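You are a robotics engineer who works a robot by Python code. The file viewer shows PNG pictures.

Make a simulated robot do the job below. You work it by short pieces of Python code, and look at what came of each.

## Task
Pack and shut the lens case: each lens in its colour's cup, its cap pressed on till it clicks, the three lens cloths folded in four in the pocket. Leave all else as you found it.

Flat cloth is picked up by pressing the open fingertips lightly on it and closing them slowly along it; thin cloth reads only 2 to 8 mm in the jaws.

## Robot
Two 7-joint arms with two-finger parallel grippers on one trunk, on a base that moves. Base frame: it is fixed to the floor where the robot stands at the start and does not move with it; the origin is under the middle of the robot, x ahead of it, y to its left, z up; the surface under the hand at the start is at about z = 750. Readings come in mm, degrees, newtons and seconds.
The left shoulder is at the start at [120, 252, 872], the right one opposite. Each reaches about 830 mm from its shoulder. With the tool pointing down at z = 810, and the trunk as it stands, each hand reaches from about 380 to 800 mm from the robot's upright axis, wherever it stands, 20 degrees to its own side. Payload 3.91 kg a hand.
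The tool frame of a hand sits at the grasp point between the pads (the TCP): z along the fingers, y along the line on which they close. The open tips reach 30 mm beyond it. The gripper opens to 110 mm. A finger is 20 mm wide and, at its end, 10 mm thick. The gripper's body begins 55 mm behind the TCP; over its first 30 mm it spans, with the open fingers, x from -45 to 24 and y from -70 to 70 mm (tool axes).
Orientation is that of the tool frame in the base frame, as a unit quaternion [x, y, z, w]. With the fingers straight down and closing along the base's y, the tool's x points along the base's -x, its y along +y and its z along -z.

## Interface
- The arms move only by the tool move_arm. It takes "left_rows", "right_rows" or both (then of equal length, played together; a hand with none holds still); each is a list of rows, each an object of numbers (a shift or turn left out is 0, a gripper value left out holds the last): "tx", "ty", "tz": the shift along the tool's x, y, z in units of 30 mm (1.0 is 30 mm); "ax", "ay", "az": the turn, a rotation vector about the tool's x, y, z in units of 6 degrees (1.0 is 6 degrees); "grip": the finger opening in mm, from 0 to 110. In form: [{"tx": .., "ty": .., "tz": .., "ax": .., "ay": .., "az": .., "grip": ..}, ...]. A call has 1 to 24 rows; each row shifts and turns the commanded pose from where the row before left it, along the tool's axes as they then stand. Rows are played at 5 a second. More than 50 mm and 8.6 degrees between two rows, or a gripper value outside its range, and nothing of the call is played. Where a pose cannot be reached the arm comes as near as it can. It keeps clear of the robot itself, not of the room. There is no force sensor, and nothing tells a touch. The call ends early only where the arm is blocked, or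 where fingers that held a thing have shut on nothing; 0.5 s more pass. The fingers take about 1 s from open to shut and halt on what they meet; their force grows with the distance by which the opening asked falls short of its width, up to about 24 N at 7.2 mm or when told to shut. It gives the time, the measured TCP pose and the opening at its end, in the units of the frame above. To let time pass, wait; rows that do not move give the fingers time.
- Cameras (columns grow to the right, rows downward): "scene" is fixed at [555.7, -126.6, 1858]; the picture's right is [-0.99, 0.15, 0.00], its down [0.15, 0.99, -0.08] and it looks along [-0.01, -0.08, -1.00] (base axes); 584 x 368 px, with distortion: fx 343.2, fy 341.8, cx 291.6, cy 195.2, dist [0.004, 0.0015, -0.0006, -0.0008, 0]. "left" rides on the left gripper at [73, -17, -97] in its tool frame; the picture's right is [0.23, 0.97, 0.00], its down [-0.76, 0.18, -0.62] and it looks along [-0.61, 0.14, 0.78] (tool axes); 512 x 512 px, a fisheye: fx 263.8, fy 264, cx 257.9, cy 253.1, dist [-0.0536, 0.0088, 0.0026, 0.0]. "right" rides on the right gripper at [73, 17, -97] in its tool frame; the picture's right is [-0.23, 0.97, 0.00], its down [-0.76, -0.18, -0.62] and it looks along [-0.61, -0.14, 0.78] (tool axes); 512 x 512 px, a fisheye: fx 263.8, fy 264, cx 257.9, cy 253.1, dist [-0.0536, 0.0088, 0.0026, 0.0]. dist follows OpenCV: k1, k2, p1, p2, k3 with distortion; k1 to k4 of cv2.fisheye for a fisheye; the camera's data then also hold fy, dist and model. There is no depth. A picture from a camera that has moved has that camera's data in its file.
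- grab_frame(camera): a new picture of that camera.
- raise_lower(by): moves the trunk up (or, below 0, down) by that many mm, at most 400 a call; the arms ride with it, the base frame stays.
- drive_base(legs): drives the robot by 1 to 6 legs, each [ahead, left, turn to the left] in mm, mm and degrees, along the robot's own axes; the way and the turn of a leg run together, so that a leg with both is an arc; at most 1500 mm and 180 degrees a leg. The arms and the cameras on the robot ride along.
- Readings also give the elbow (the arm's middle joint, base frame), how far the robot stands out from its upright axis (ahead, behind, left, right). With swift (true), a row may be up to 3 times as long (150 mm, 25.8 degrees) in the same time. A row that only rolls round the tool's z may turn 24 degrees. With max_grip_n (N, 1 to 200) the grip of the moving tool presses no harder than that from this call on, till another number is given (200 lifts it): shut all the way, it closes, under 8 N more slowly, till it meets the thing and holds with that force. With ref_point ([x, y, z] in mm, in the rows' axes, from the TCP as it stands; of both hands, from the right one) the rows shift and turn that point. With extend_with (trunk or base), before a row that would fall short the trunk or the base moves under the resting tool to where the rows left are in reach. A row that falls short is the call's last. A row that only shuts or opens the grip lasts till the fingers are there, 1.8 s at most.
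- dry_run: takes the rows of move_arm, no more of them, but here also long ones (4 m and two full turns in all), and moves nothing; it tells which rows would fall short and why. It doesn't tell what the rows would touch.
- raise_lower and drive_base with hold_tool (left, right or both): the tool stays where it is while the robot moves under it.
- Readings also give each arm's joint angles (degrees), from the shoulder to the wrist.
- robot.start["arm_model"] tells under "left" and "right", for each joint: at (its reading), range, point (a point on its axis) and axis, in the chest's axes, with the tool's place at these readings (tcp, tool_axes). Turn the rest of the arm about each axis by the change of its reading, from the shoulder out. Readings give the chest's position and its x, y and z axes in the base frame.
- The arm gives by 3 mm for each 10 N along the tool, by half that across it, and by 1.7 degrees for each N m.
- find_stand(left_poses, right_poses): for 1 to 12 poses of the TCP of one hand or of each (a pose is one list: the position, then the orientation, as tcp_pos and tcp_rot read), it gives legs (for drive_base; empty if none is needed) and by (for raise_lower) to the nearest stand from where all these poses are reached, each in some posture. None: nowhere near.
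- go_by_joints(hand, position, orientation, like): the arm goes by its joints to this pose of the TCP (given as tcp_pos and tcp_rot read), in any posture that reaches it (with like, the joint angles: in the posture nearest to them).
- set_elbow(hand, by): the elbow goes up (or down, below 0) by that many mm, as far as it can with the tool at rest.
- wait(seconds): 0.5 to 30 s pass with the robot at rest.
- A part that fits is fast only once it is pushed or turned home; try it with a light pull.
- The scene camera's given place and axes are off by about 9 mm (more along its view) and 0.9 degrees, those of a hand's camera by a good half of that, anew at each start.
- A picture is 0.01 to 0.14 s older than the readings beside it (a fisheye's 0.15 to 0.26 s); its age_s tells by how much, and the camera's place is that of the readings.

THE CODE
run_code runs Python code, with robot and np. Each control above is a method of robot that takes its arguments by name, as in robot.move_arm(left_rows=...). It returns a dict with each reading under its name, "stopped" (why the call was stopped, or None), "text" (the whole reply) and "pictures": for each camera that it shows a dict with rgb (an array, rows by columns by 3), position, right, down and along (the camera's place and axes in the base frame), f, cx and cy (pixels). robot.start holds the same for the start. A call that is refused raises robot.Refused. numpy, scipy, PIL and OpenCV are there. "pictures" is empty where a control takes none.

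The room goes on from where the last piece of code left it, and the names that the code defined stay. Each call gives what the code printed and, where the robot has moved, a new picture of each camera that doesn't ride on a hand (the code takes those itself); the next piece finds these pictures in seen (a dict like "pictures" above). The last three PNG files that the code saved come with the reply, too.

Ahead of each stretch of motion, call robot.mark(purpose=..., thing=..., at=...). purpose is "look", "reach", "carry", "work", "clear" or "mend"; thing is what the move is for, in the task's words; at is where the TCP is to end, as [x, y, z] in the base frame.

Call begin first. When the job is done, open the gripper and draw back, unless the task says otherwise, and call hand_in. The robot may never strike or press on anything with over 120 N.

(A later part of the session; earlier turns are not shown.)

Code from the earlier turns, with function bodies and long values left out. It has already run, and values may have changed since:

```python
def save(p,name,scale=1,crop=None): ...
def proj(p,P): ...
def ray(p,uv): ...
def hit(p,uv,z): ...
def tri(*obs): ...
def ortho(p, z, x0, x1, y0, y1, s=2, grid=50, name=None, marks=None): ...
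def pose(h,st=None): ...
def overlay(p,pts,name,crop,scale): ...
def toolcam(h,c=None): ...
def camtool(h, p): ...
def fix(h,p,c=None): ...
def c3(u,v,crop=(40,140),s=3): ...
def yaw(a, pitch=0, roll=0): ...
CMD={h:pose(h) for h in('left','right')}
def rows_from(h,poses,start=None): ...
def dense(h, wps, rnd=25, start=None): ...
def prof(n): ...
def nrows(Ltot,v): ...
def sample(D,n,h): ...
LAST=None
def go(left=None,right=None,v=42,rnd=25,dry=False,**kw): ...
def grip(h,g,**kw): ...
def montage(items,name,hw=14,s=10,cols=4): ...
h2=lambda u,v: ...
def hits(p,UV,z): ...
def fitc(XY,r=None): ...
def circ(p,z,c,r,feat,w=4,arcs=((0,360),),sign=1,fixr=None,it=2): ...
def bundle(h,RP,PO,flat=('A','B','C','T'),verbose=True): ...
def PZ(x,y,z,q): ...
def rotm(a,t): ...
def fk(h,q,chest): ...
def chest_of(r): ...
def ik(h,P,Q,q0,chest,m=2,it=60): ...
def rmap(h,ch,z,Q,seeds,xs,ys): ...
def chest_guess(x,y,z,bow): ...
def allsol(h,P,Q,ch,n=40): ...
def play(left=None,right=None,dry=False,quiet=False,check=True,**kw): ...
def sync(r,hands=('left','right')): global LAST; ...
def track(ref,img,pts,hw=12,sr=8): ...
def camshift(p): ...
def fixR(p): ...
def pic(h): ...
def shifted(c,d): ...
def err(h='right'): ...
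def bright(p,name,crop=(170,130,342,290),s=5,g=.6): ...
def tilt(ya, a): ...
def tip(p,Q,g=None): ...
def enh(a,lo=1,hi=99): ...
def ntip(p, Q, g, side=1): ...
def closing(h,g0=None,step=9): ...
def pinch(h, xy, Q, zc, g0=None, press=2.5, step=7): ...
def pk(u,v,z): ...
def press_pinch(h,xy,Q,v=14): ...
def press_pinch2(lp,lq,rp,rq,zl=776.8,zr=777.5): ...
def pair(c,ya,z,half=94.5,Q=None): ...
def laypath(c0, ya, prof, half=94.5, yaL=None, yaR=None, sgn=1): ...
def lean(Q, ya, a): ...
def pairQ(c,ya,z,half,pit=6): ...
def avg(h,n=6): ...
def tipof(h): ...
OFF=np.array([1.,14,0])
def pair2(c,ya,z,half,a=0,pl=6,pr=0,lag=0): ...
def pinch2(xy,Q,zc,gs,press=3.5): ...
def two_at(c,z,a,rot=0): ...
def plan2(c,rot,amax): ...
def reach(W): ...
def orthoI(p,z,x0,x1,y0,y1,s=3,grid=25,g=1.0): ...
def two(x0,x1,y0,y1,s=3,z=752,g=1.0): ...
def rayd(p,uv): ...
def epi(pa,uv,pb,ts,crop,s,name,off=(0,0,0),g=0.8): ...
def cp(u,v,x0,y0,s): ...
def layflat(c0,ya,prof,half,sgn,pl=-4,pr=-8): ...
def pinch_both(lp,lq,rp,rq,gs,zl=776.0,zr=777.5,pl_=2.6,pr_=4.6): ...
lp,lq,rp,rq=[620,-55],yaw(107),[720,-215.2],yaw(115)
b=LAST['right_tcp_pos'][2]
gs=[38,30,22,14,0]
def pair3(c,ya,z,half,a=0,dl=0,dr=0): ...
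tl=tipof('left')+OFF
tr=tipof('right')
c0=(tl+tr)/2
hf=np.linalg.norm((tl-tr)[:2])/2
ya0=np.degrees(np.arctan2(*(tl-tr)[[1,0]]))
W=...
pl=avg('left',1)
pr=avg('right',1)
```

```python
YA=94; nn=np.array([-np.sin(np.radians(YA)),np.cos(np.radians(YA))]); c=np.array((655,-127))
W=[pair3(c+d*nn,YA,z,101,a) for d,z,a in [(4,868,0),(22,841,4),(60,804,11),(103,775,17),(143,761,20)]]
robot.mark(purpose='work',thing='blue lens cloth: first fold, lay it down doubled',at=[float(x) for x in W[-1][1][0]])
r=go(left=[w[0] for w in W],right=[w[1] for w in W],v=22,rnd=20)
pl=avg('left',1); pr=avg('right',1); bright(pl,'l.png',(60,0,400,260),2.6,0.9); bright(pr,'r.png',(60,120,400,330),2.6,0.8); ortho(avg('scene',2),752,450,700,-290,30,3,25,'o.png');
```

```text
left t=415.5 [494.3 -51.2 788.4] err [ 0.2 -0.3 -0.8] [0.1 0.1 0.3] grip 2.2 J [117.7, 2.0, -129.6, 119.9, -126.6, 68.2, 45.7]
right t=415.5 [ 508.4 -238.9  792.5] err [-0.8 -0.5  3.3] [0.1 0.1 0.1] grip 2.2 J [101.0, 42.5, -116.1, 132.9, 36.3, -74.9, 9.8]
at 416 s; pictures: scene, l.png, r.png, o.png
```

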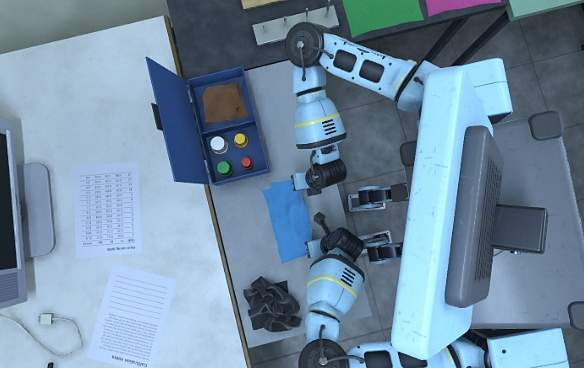

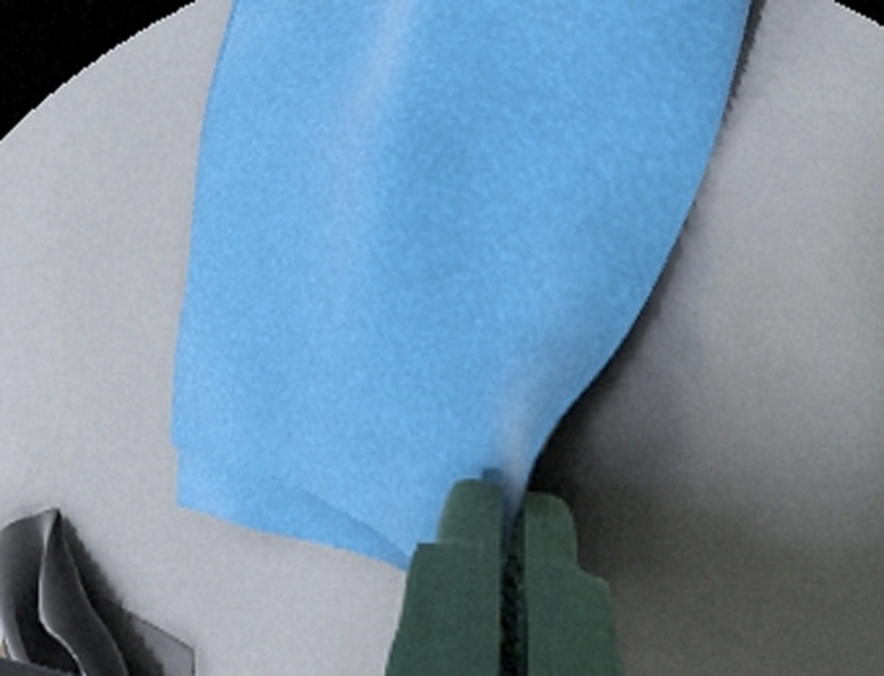

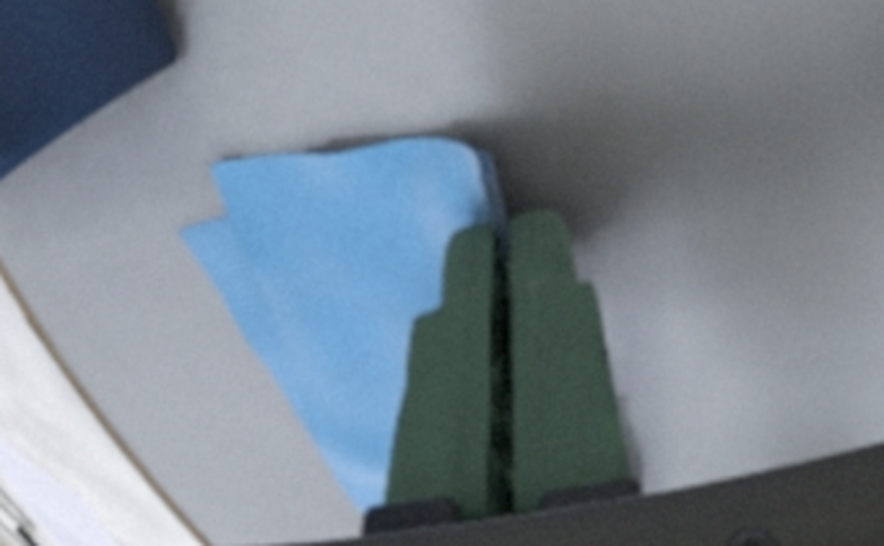

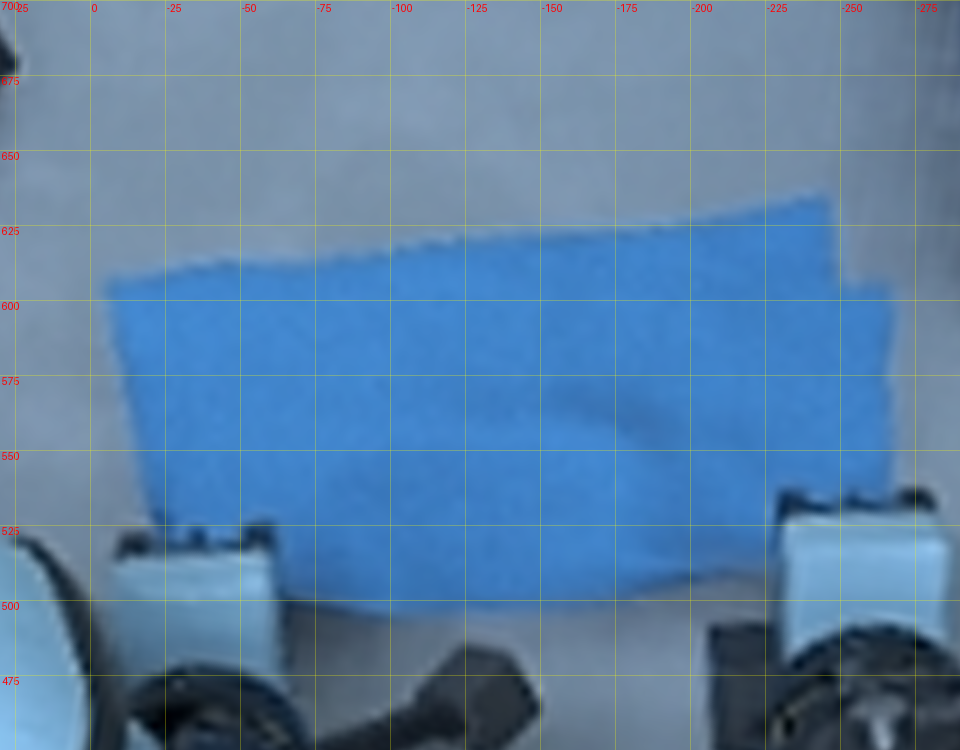

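```python
pr=avg('right',3); ortho(pr,752,490,670,-300,-170,6,25,'o2.png');
```

```text
at 416 s; pictures: o2.png
```

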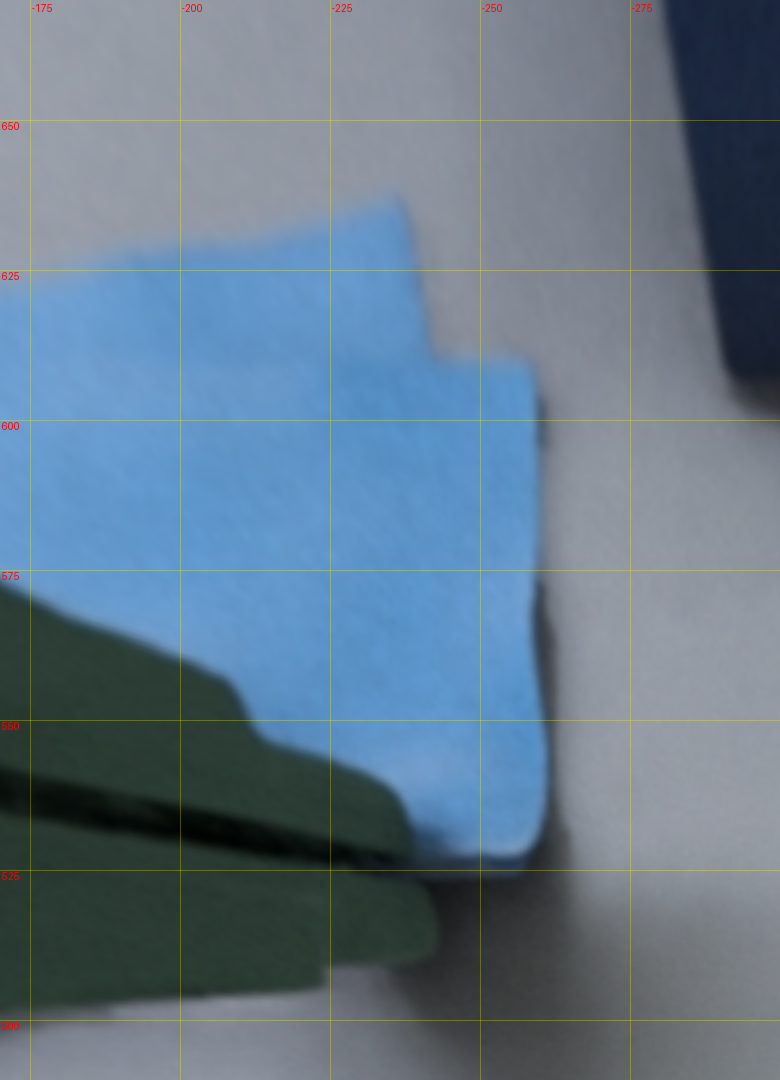

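```python
robot.mark(purpose='mend',thing='blue lens cloth: draw the upper corner onto the lower one',at=[626,-248,779])
tr=tipof('right'); Qr=CMD['right'][1]; n3=np.r_[nn,0]
grip('right',30,quiet=True)
Q=yaw(6)
r=go(right=[tip(tr+n3*16+[0,0,6],Qr,30),tip(tr+n3*20+[0,0,35],lean(yaw(90),94,12),30),tip([545,-252,812],yaw(45),0),tip([599,-256,790],Q,0)],v=42,rnd=12)
pr=avg('right',2); ortho(pr,752,490,670,-300,-170,5,25,'o1.png')
r=go(right=[([599,-256,800],Q),([599,-256,776],Q)],v=14,rnd=6)
b=LAST['right_tcp_pos'][2]; assert b>779.6
r=go(right=[([615,-253,b-4.8],yaw(9)),([627,-247,b-4.8],yaw(12))],v=8,rnd=6)
pr=avg('right',2); ortho(pr,752,490,670,-300,-120,5,25,'o2.png'); ortho(avg('scene',2),752,450,700,-290,30,3,25,'o.png');
```

```text
right t=420.0 [ 599.  -256.7  822.9] err [ 0.  -0.7  2.9] [-0.2  0.3 -0. ] grip 0.0 J [101.6, 41.4, -98.0, 108.4, 74.9, -77.8, 63.6]
right t=421.5 [ 598.8 -256.3  780.7] err [-0.2 -0.3  4.7] [-0.1  0.2 -0. ] grip 0.0 J [97.1, 39.9, -99.3, 104.6, 71.0, -74.1, 62.5]
right t=423.3 [ 626.8 -247.4  780.6] err [-0.2 -0.4  4.7] [-0.   0.2 -0.3] grip 0.0 J [98.2, 36.1, -99.5, 97.7, 73.6, -73.2, 53.4]
at 423 s; pictures: scene, o1.png, o2.png, o.png
```

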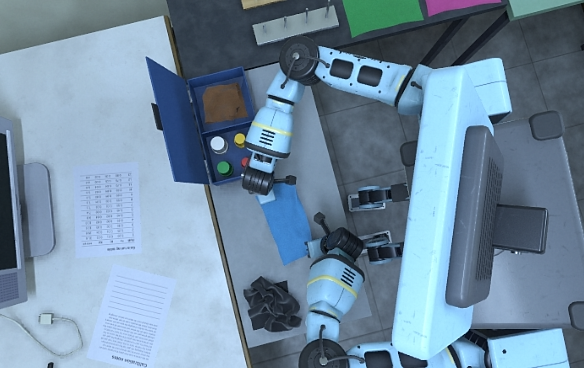

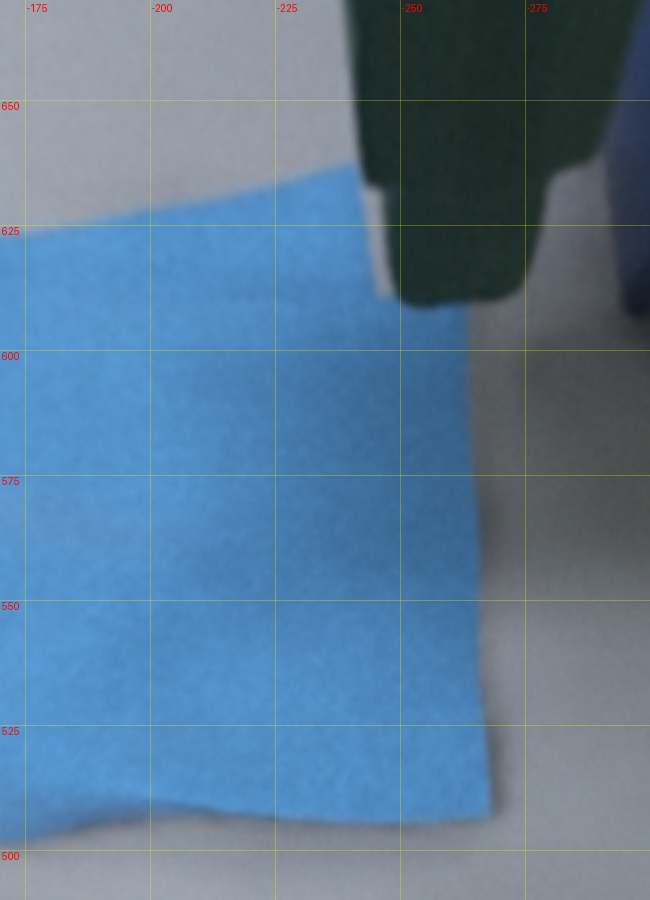

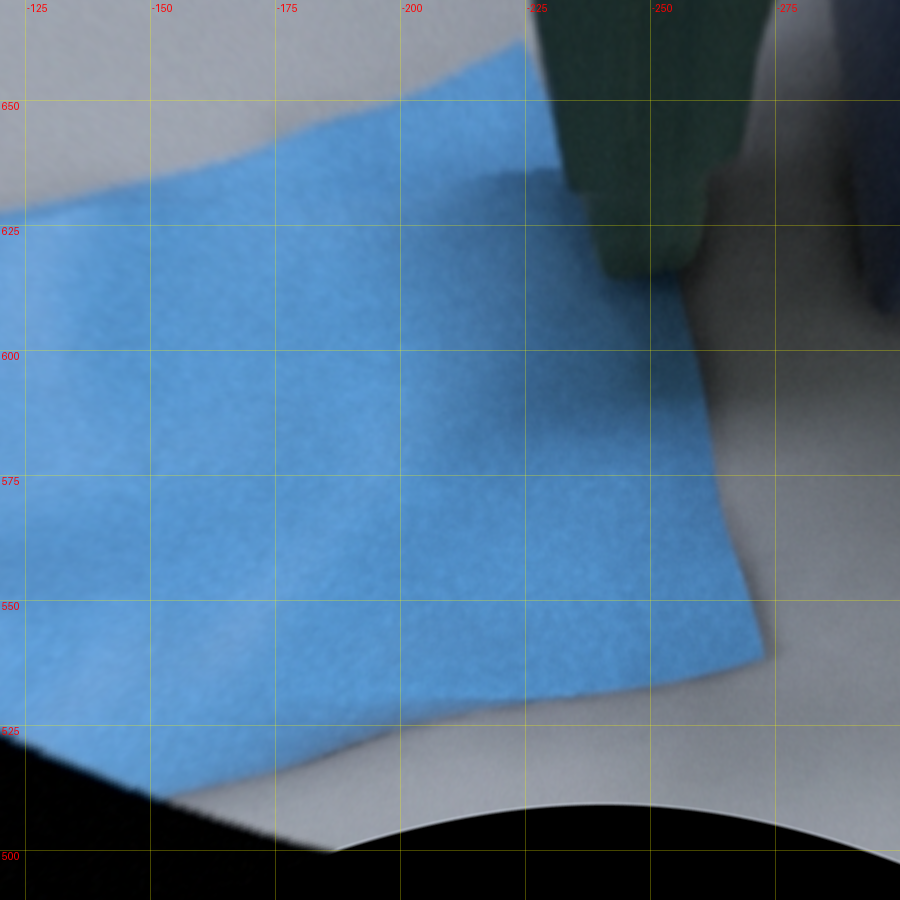

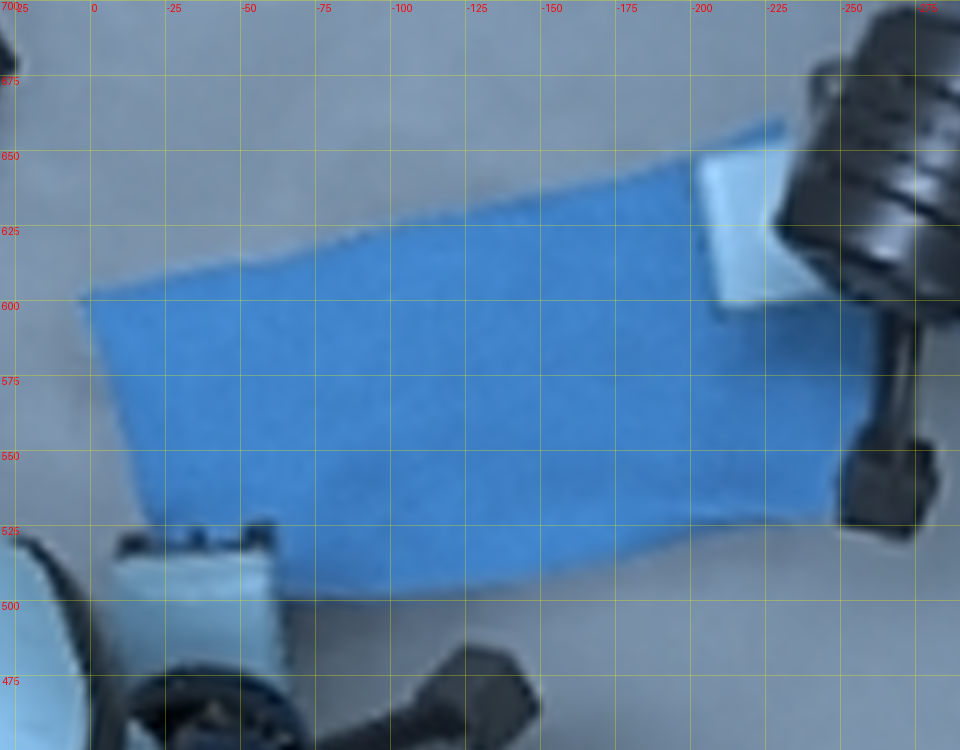

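```python
tl=tipof('left'); Ql=CMD['left'][1]; P,Qr=CMD['right']
robot.mark(purpose='clear',thing='blue lens cloth: let go after the first fold',at=[620,-245,830])
play(left=[(CMD['left'][0],Ql,30)],right=[(P+[0,0,14],Qr,0)],quiet=True)
QL2=yaw(192,6); QR2=yaw(12,6)
Lw=[tip(tl+n3*16+[0,0,6],Ql,30),tip(tl+n3*20+[0,0,35],lean(yaw(96),94,14),34),tip([540,-35,830],yaw(140,3),70),tip([612,-75,835],yaw(186,6),70),tip([612,-134,815],QL2,70)]
Rw=[tip([620,-246,800],Qr,0),tip([570,-240,830],yaw(12,3),70),tip([520,-215,835],QR2,70),tip([512,-175,830],QR2,70),tip([520,-146,815],QR2,70)]
robot.mark(purpose='reach',thing='blue lens cloth: middle of the strip, for the second fold',at=[528,-144,782])
r=go(left=Lw,right=Rw,v=42,rnd=16)
pl=avg('left',3); pr=avg('right',3); two(480,690,-295,25,3,753,0.9)
```

```text
left t=428.2 [ 616.1 -133.6  844.8] err [ 1.  -0.3 -0. ] [ 0.3 -0.2 -0.2] grip 70.4 J [114.6, -1.0, -111.4, 76.4, -79.1, 69.7, 86.3]
right t=428.2 [ 517.2 -147.2  848.4] err [ 0.3 -0.5  3.6] [ 0.1  0.1 -0. ] grip 70.0 J [101.3, 28.1, -98.3, 122.8, 65.8, -83.7, 85.2]
at 428 s; pictures: scene, o.png
```

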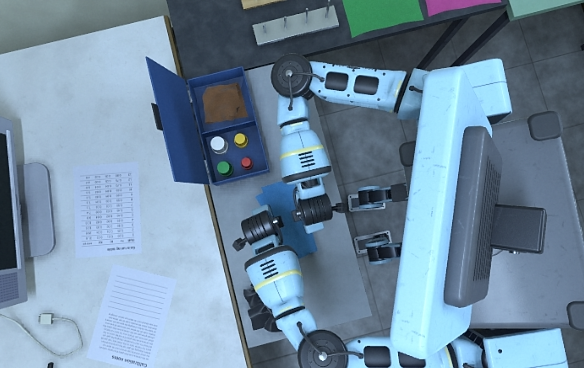

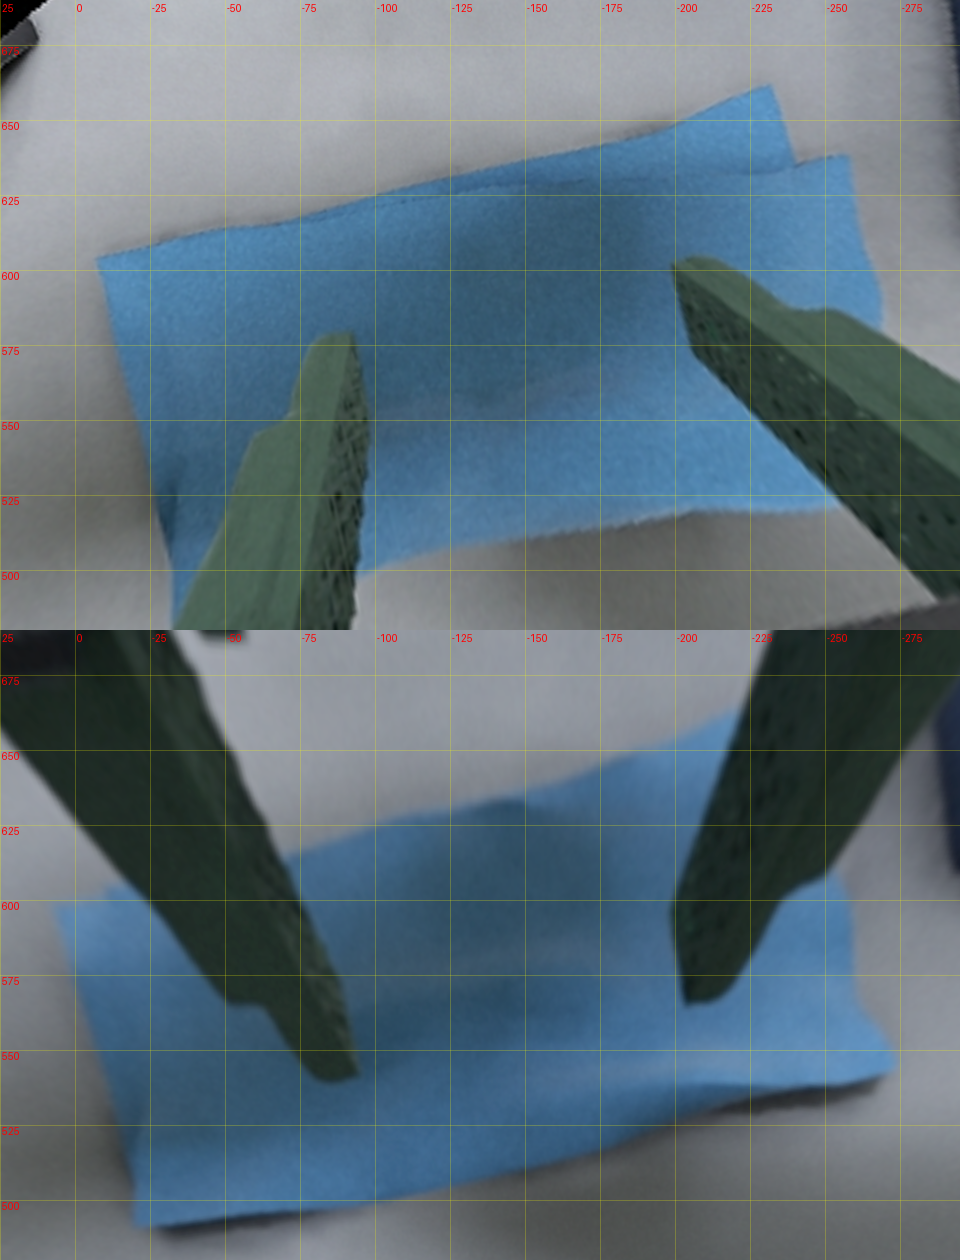

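```python
QL2=yaw(190,6); QR2=yaw(13,6)
tl=np.array([604,-136.3,0]); tr=np.array([529,-141.7,0])
lp=tip(tl+[0,0,750],QL2)[0][:2]; rp=tip(tr+[0,0,750],QR2)[0][:2]
robot.mark(purpose='reach',thing='blue lens cloth: pinch the middle of the strip',at=[float(rp[0]),float(rp[1]),781])
r=pinch_both(lp,QL2,rp,QR2,[61,52,43,34,25,16,0],zl=776.5,zr=777.3,pl_=3.2,pr_=5.0)
pl=avg('left',3); pr=avg('right',3); bright(pl,'l.png',(60,100,460,330),3,0.9); bright(pr,'r.png',(60,100,460,330),3,0.8)
```

```text
left t=429.9 [ 608.1 -135.6  779.9] err [1.  0.2 3.4] [ 0.1 -0.2  0.3] grip 70.4 J [107.7, -3.2, -114.6, 71.8, -83.4, 65.3, 84.1]
right t=429.9 [ 525.3 -142.7  782.5] err [-0.6 -0.3  5.2] [ 0.1 -0.2  0.1] grip 69.5 J [95.6, 26.2, -103.1, 115.3, 58.1, -77.7, 81.9]
left t=437.9 [ 608.2 -136.1  780.1] err [ 1.1 -0.3  3.4] [-0.  -0.1  0.3] grip 11.9 J [107.7, -3.2, -114.4, 71.7, -83.2, 65.5, 84.0]
right t=437.9 [ 525.3 -142.6  782.4] err [-0.6 -0.2  4.9] [-0.1 -0.4  0.1] grip 7.0 J [95.5, 26.0, -103.0, 115.3, 58.1, -78.1, 82.0]
at 438 s; pictures: scene, l.png, r.png
```

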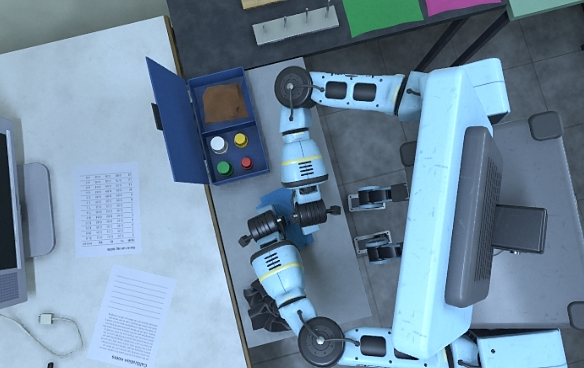

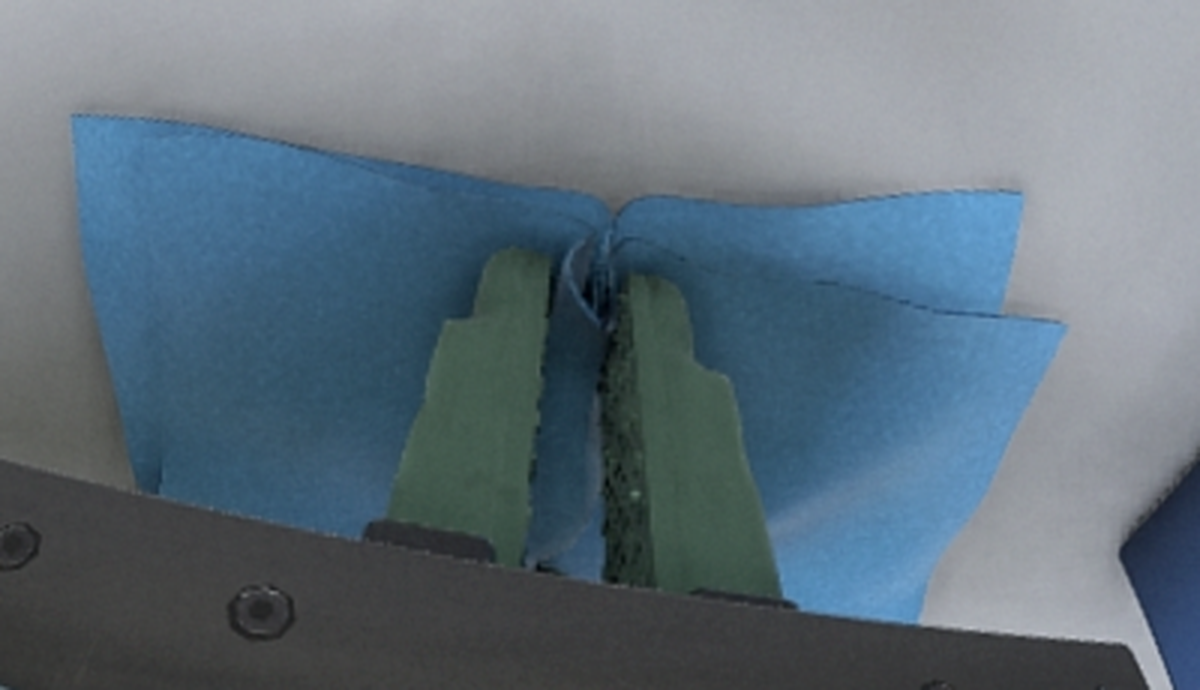

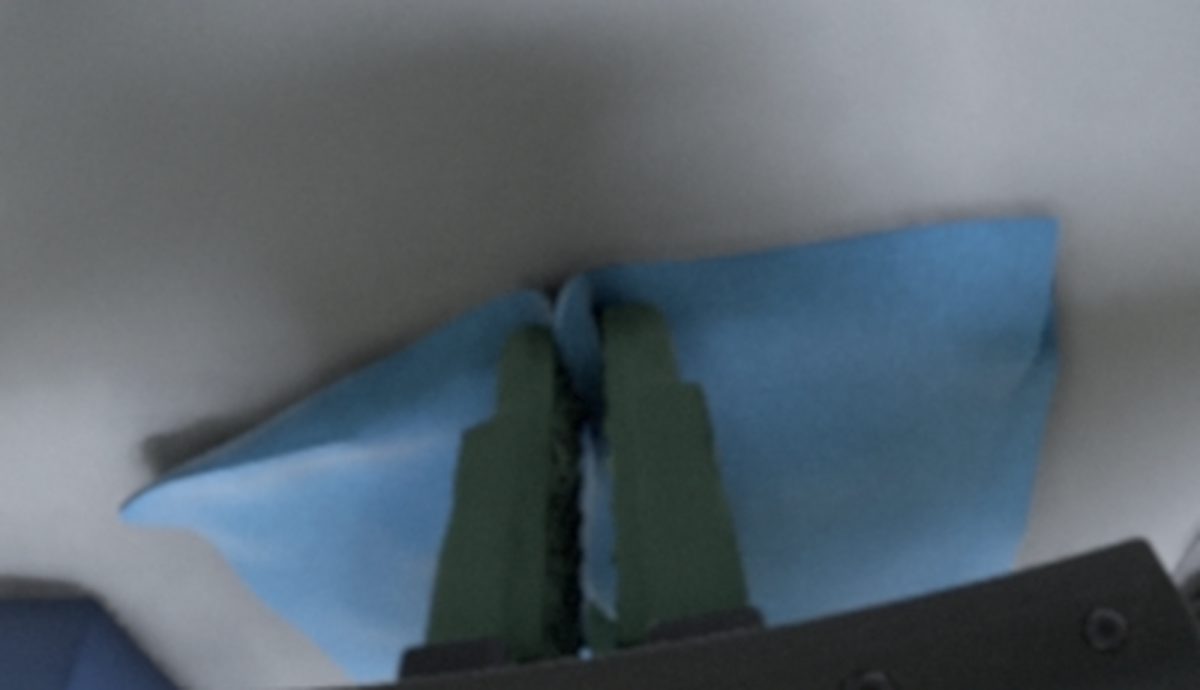

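```python
r=play(left=[(np.r_[lp,779.2],QL2,None)],right=[(np.r_[rp,779.2],QR2,None)])
if max(r['left_grip_width'],r['right_grip_width'])>4.5:
    r=play(left=[(np.r_[lp,781.0],QL2,None)],right=[(np.r_[rp,780.6],QR2,None)])
pl=avg('left',3); pr=avg('right',3); bright(pl,'l.png',(60,100,460,330),3,0.9); bright(pr,'r.png',(60,100,460,330),3,0.8)
```

```text
left t=438.8 [ 608.1 -136.   780.3] err [ 1.  -0.2  1.1] [-0.  -0.1  0.2] grip 11.4 J [107.8, -3.1, -114.4, 71.9, -83.2, 65.5, 84.0]
right t=438.8 [ 525.8 -143.3  782.7] err [-0.1 -0.9  3.5] [0.1 0.1 0.1] grip 3.3 J [95.6, 26.2, -102.8, 115.2, 58.6, -78.0, 81.5]
left t=439.4 [ 607.7 -135.7  780.6] err [ 0.6  0.1 -0.4] [ 0.1 -0.   0.2] grip 11.2 J [107.8, -3.1, -114.4, 72.1, -83.2, 65.5, 84.1]
right t=439.4 [ 526.1 -143.4  783.8] err [ 0.2 -1.   3.2] [-0.   0.2  0.1] grip 3.3 J [95.7, 26.2, -102.7, 115.4, 58.8, -78.1, 81.6]
at 439 s; pictures: scene, l.png, r.png
```

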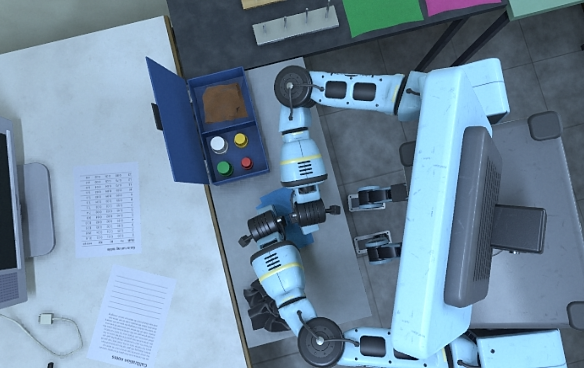

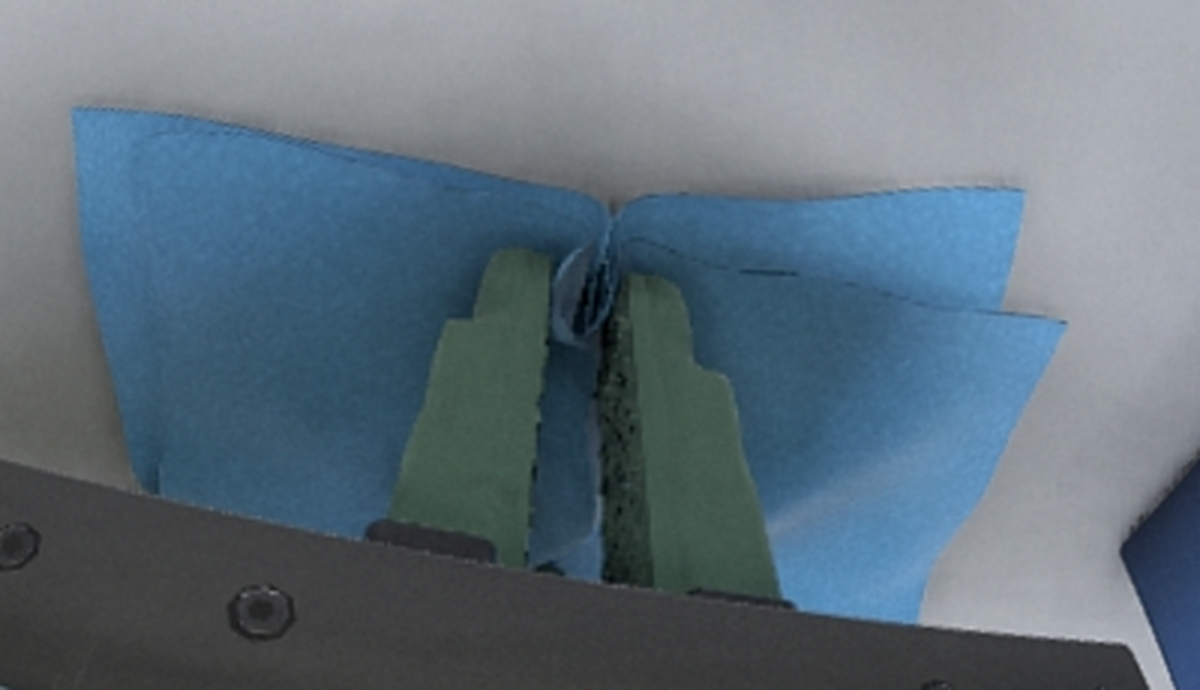

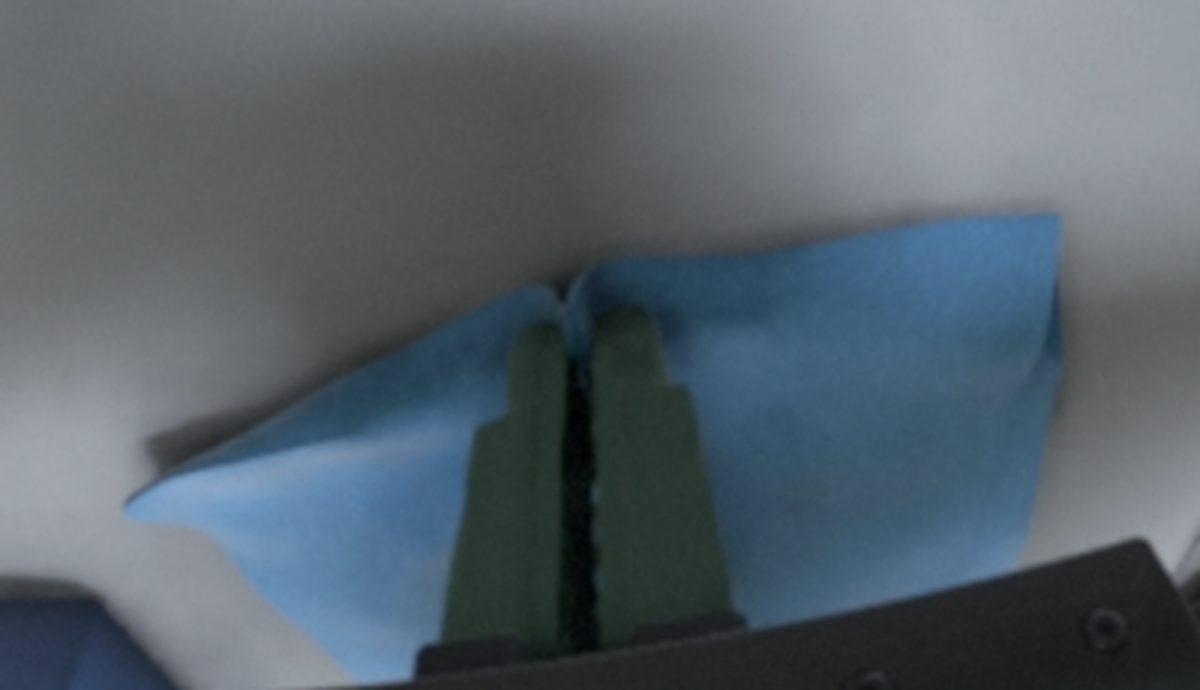

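```python
r=play(left=[(np.r_[lp,780.3],QL2,19),(np.r_[lp,780.3],yaw(193,6),0)])
pl=avg('left',3); bright(pl,'l.png',(160,130,360,280),5,0.9)
```

```text
left t=440.9 [ 607.6 -135.1  780.7] err [0.5 0.7 0.4] [ 0.  -0.1  0.2] grip 11.2 J [107.9, -2.8, -114.4, 72.5, -83.4, 65.1, 87.2]
at 441 s; pictures: scene, l.png
```

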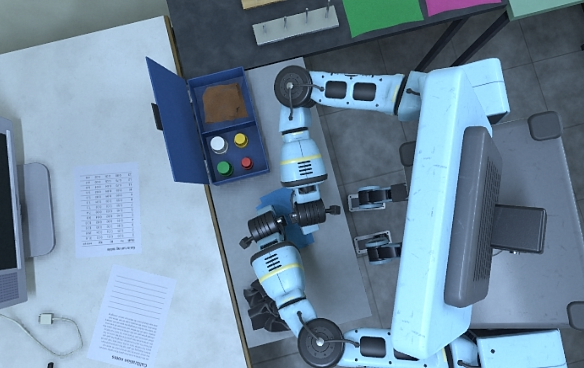

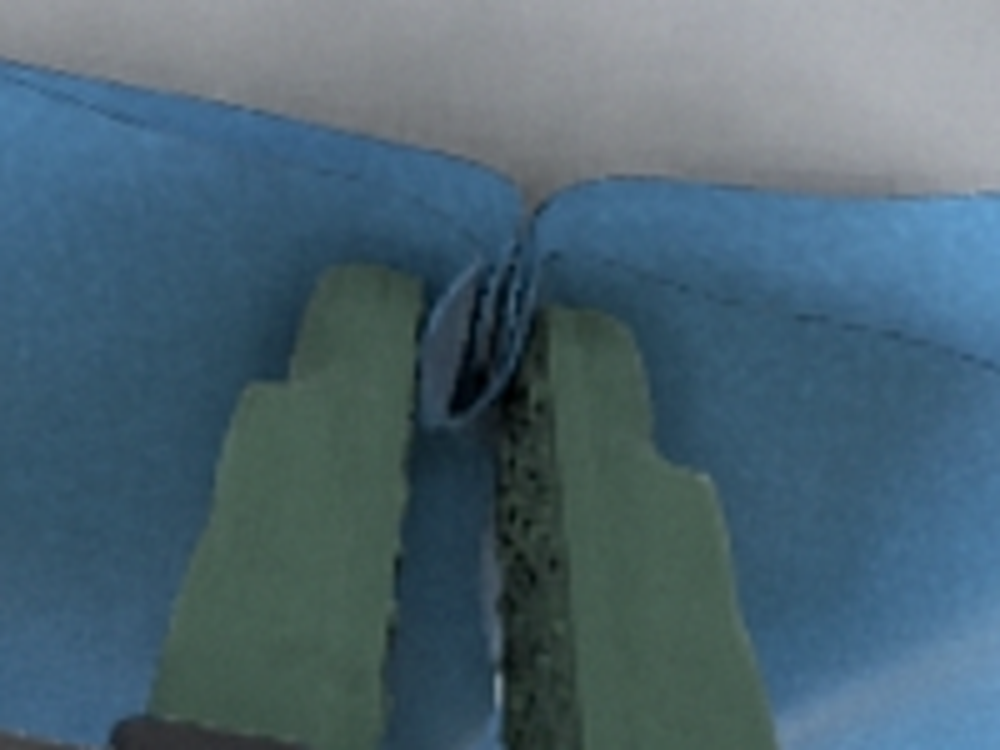

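```python
QL2=yaw(193,6); d=np.array([np.cos(np.radians(13)),np.sin(np.radians(13)),0]); n=np.array([-d[1],d[0],0])
robot.mark(purpose='work',thing='blue lens cloth: second fold, lift by its midline',at=[500,-30,895])
r=go(left=[tip(tl+d*.5+[0,0,783],QL2)],right=[tip(tr-d*.5+[0,0,780],QR2)],v=10)
pl=avg('left',3); pr=avg('right',3); bright(pl,'l.png',(100,80,420,300),3.5,0.9); bright(pr,'r.png',(60,80,460,330),3,0.8)
```

```text
left t=442.4 [ 608.1 -135.   811.8] err [ 0.6  0.5 -1. ] [ 0.1 -0.1  0.2] grip 11.0 J [111.0, -1.6, -112.7, 75.6, -82.0, 67.3, 88.3]
right t=442.4 [ 525.1 -143.6  812.9] err [-0.4 -1.1  3.1] [-0.   0.2  0.1] grip 2.6 J [98.6, 26.7, -101.2, 118.2, 62.2, -80.3, 82.4]
at 442 s; pictures: scene, l.png, r.png
```

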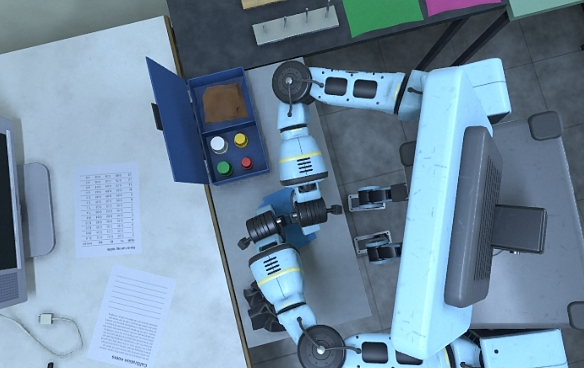

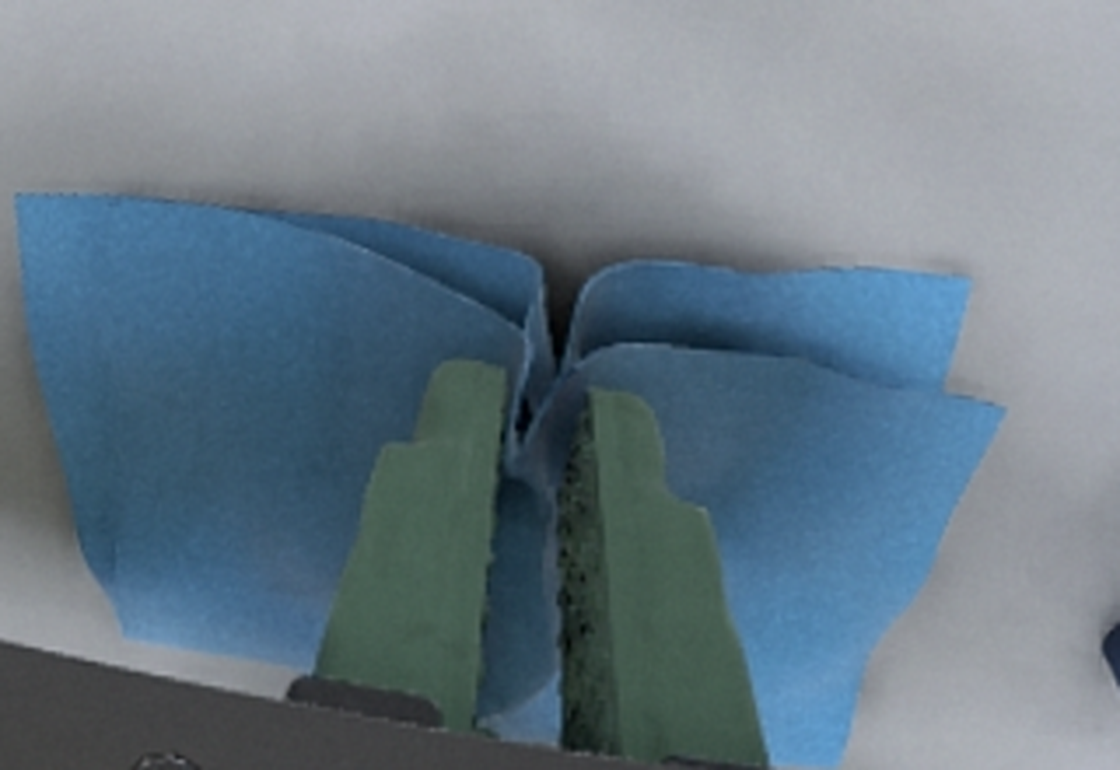

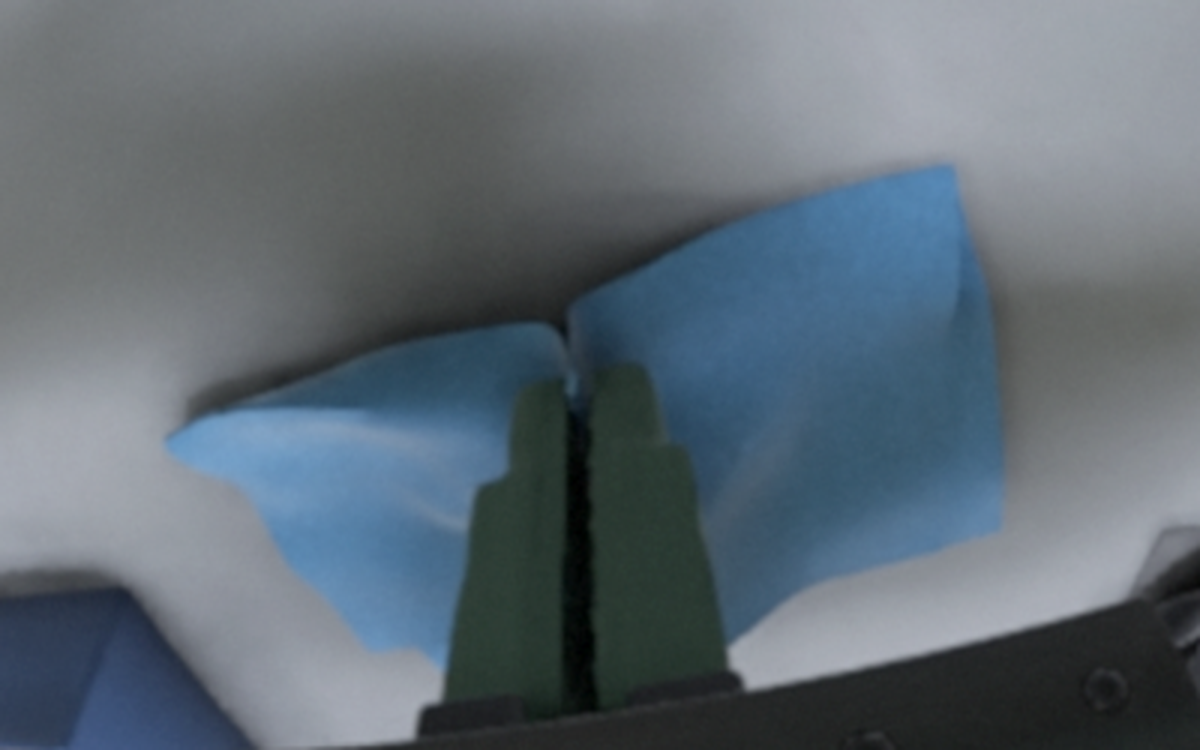

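```python
robot.mark(purpose='mend',thing='blue lens cloth: renew the left pinch',at=[float(lp[0]),float(lp[1]+5),780])
r=go(left=[(np.r_[lp,781.5],QL2)],right=[(np.r_[rp,780.5],QR2)],v=12)
r=play(left=[(np.r_[lp,781.0],QL2,30),(np.r_[lp,781.0],QL2,50),(np.r_[lp+5.5*n[:2]+2*d[:2],784],QL2,None)])
pl=avg('left',3); bright(pl,'l0.png',(100,80,420,300),3.5,0.9)
```

```text
left t=443.7 [ 607.3 -135.6  781.3] err [ 0.2  0.2 -0.2] [ 0.  -0.1  0.1] grip 11.0 J [108.1, -3.1, -115.3, 72.3, -82.6, 64.4, 87.0]
right t=443.7 [ 526.3 -142.2  789.7] err [0.4 0.2 9.2] [-0.   0.1  0.2] grip 2.9 J [96.0, 26.1, -102.5, 115.4, 59.4, -78.4, 81.5]
left t=445.1 [ 608.  -129.4  783. ] err [ 0.2  0.5 -1. ] [ 0.  -0.2  0.1] grip 49.9 J [108.6, -2.0, -115.3, 73.5, -82.7, 64.3, 87.1]
at 445 s; pictures: scene, l0.png
```

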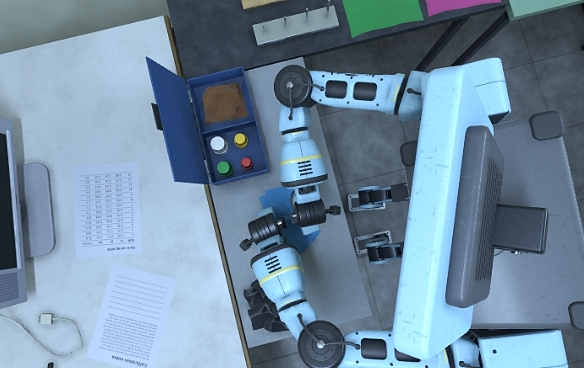

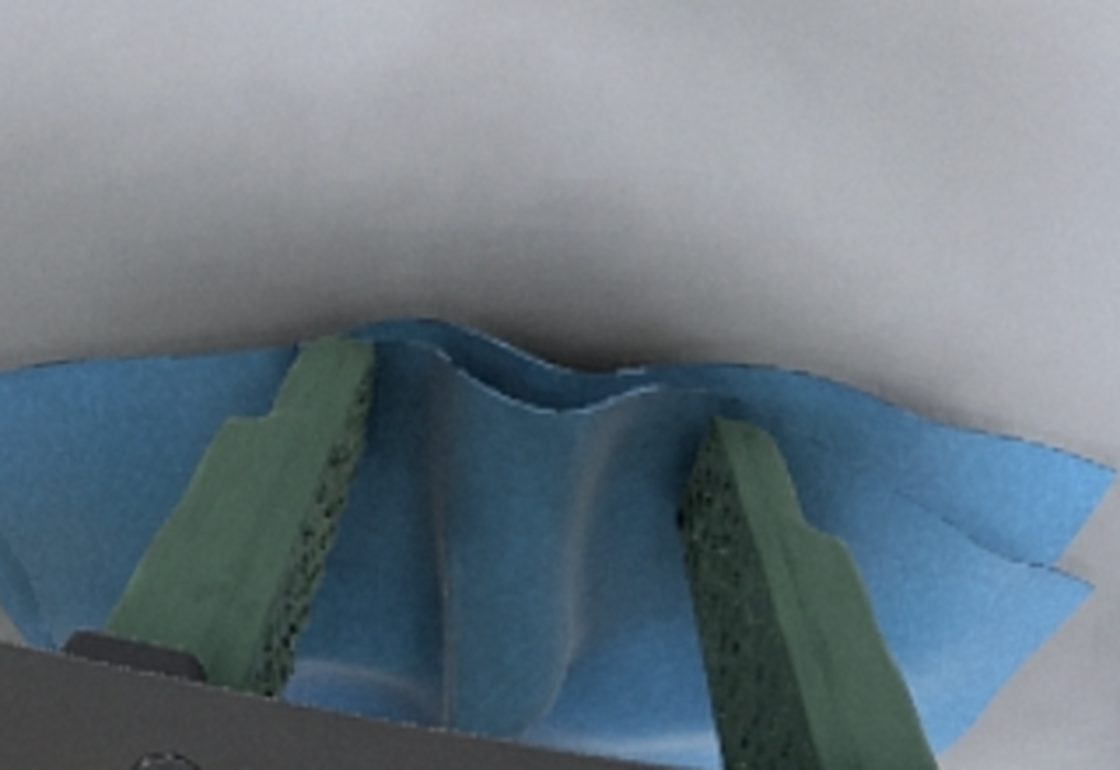

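```python
r=play(right=[(np.r_[rp,787],QR2,None)])
pl=avg('left',3); pr=avg('right',3); two(480,660,-260,-10,3.6,753,0.9); bright(pr,'r.png',(60,80,460,330),3,0.8)
```

```text
right t=445.5 [ 525.3 -142.9  791.4] err [-0.6 -0.5  4.4] [-0.   0.3  0.2] grip 2.6 J [96.1, 26.3, -102.3, 115.9, 59.6, -78.7, 81.7]
at 446 s; pictures: scene, o.png, r.png
```

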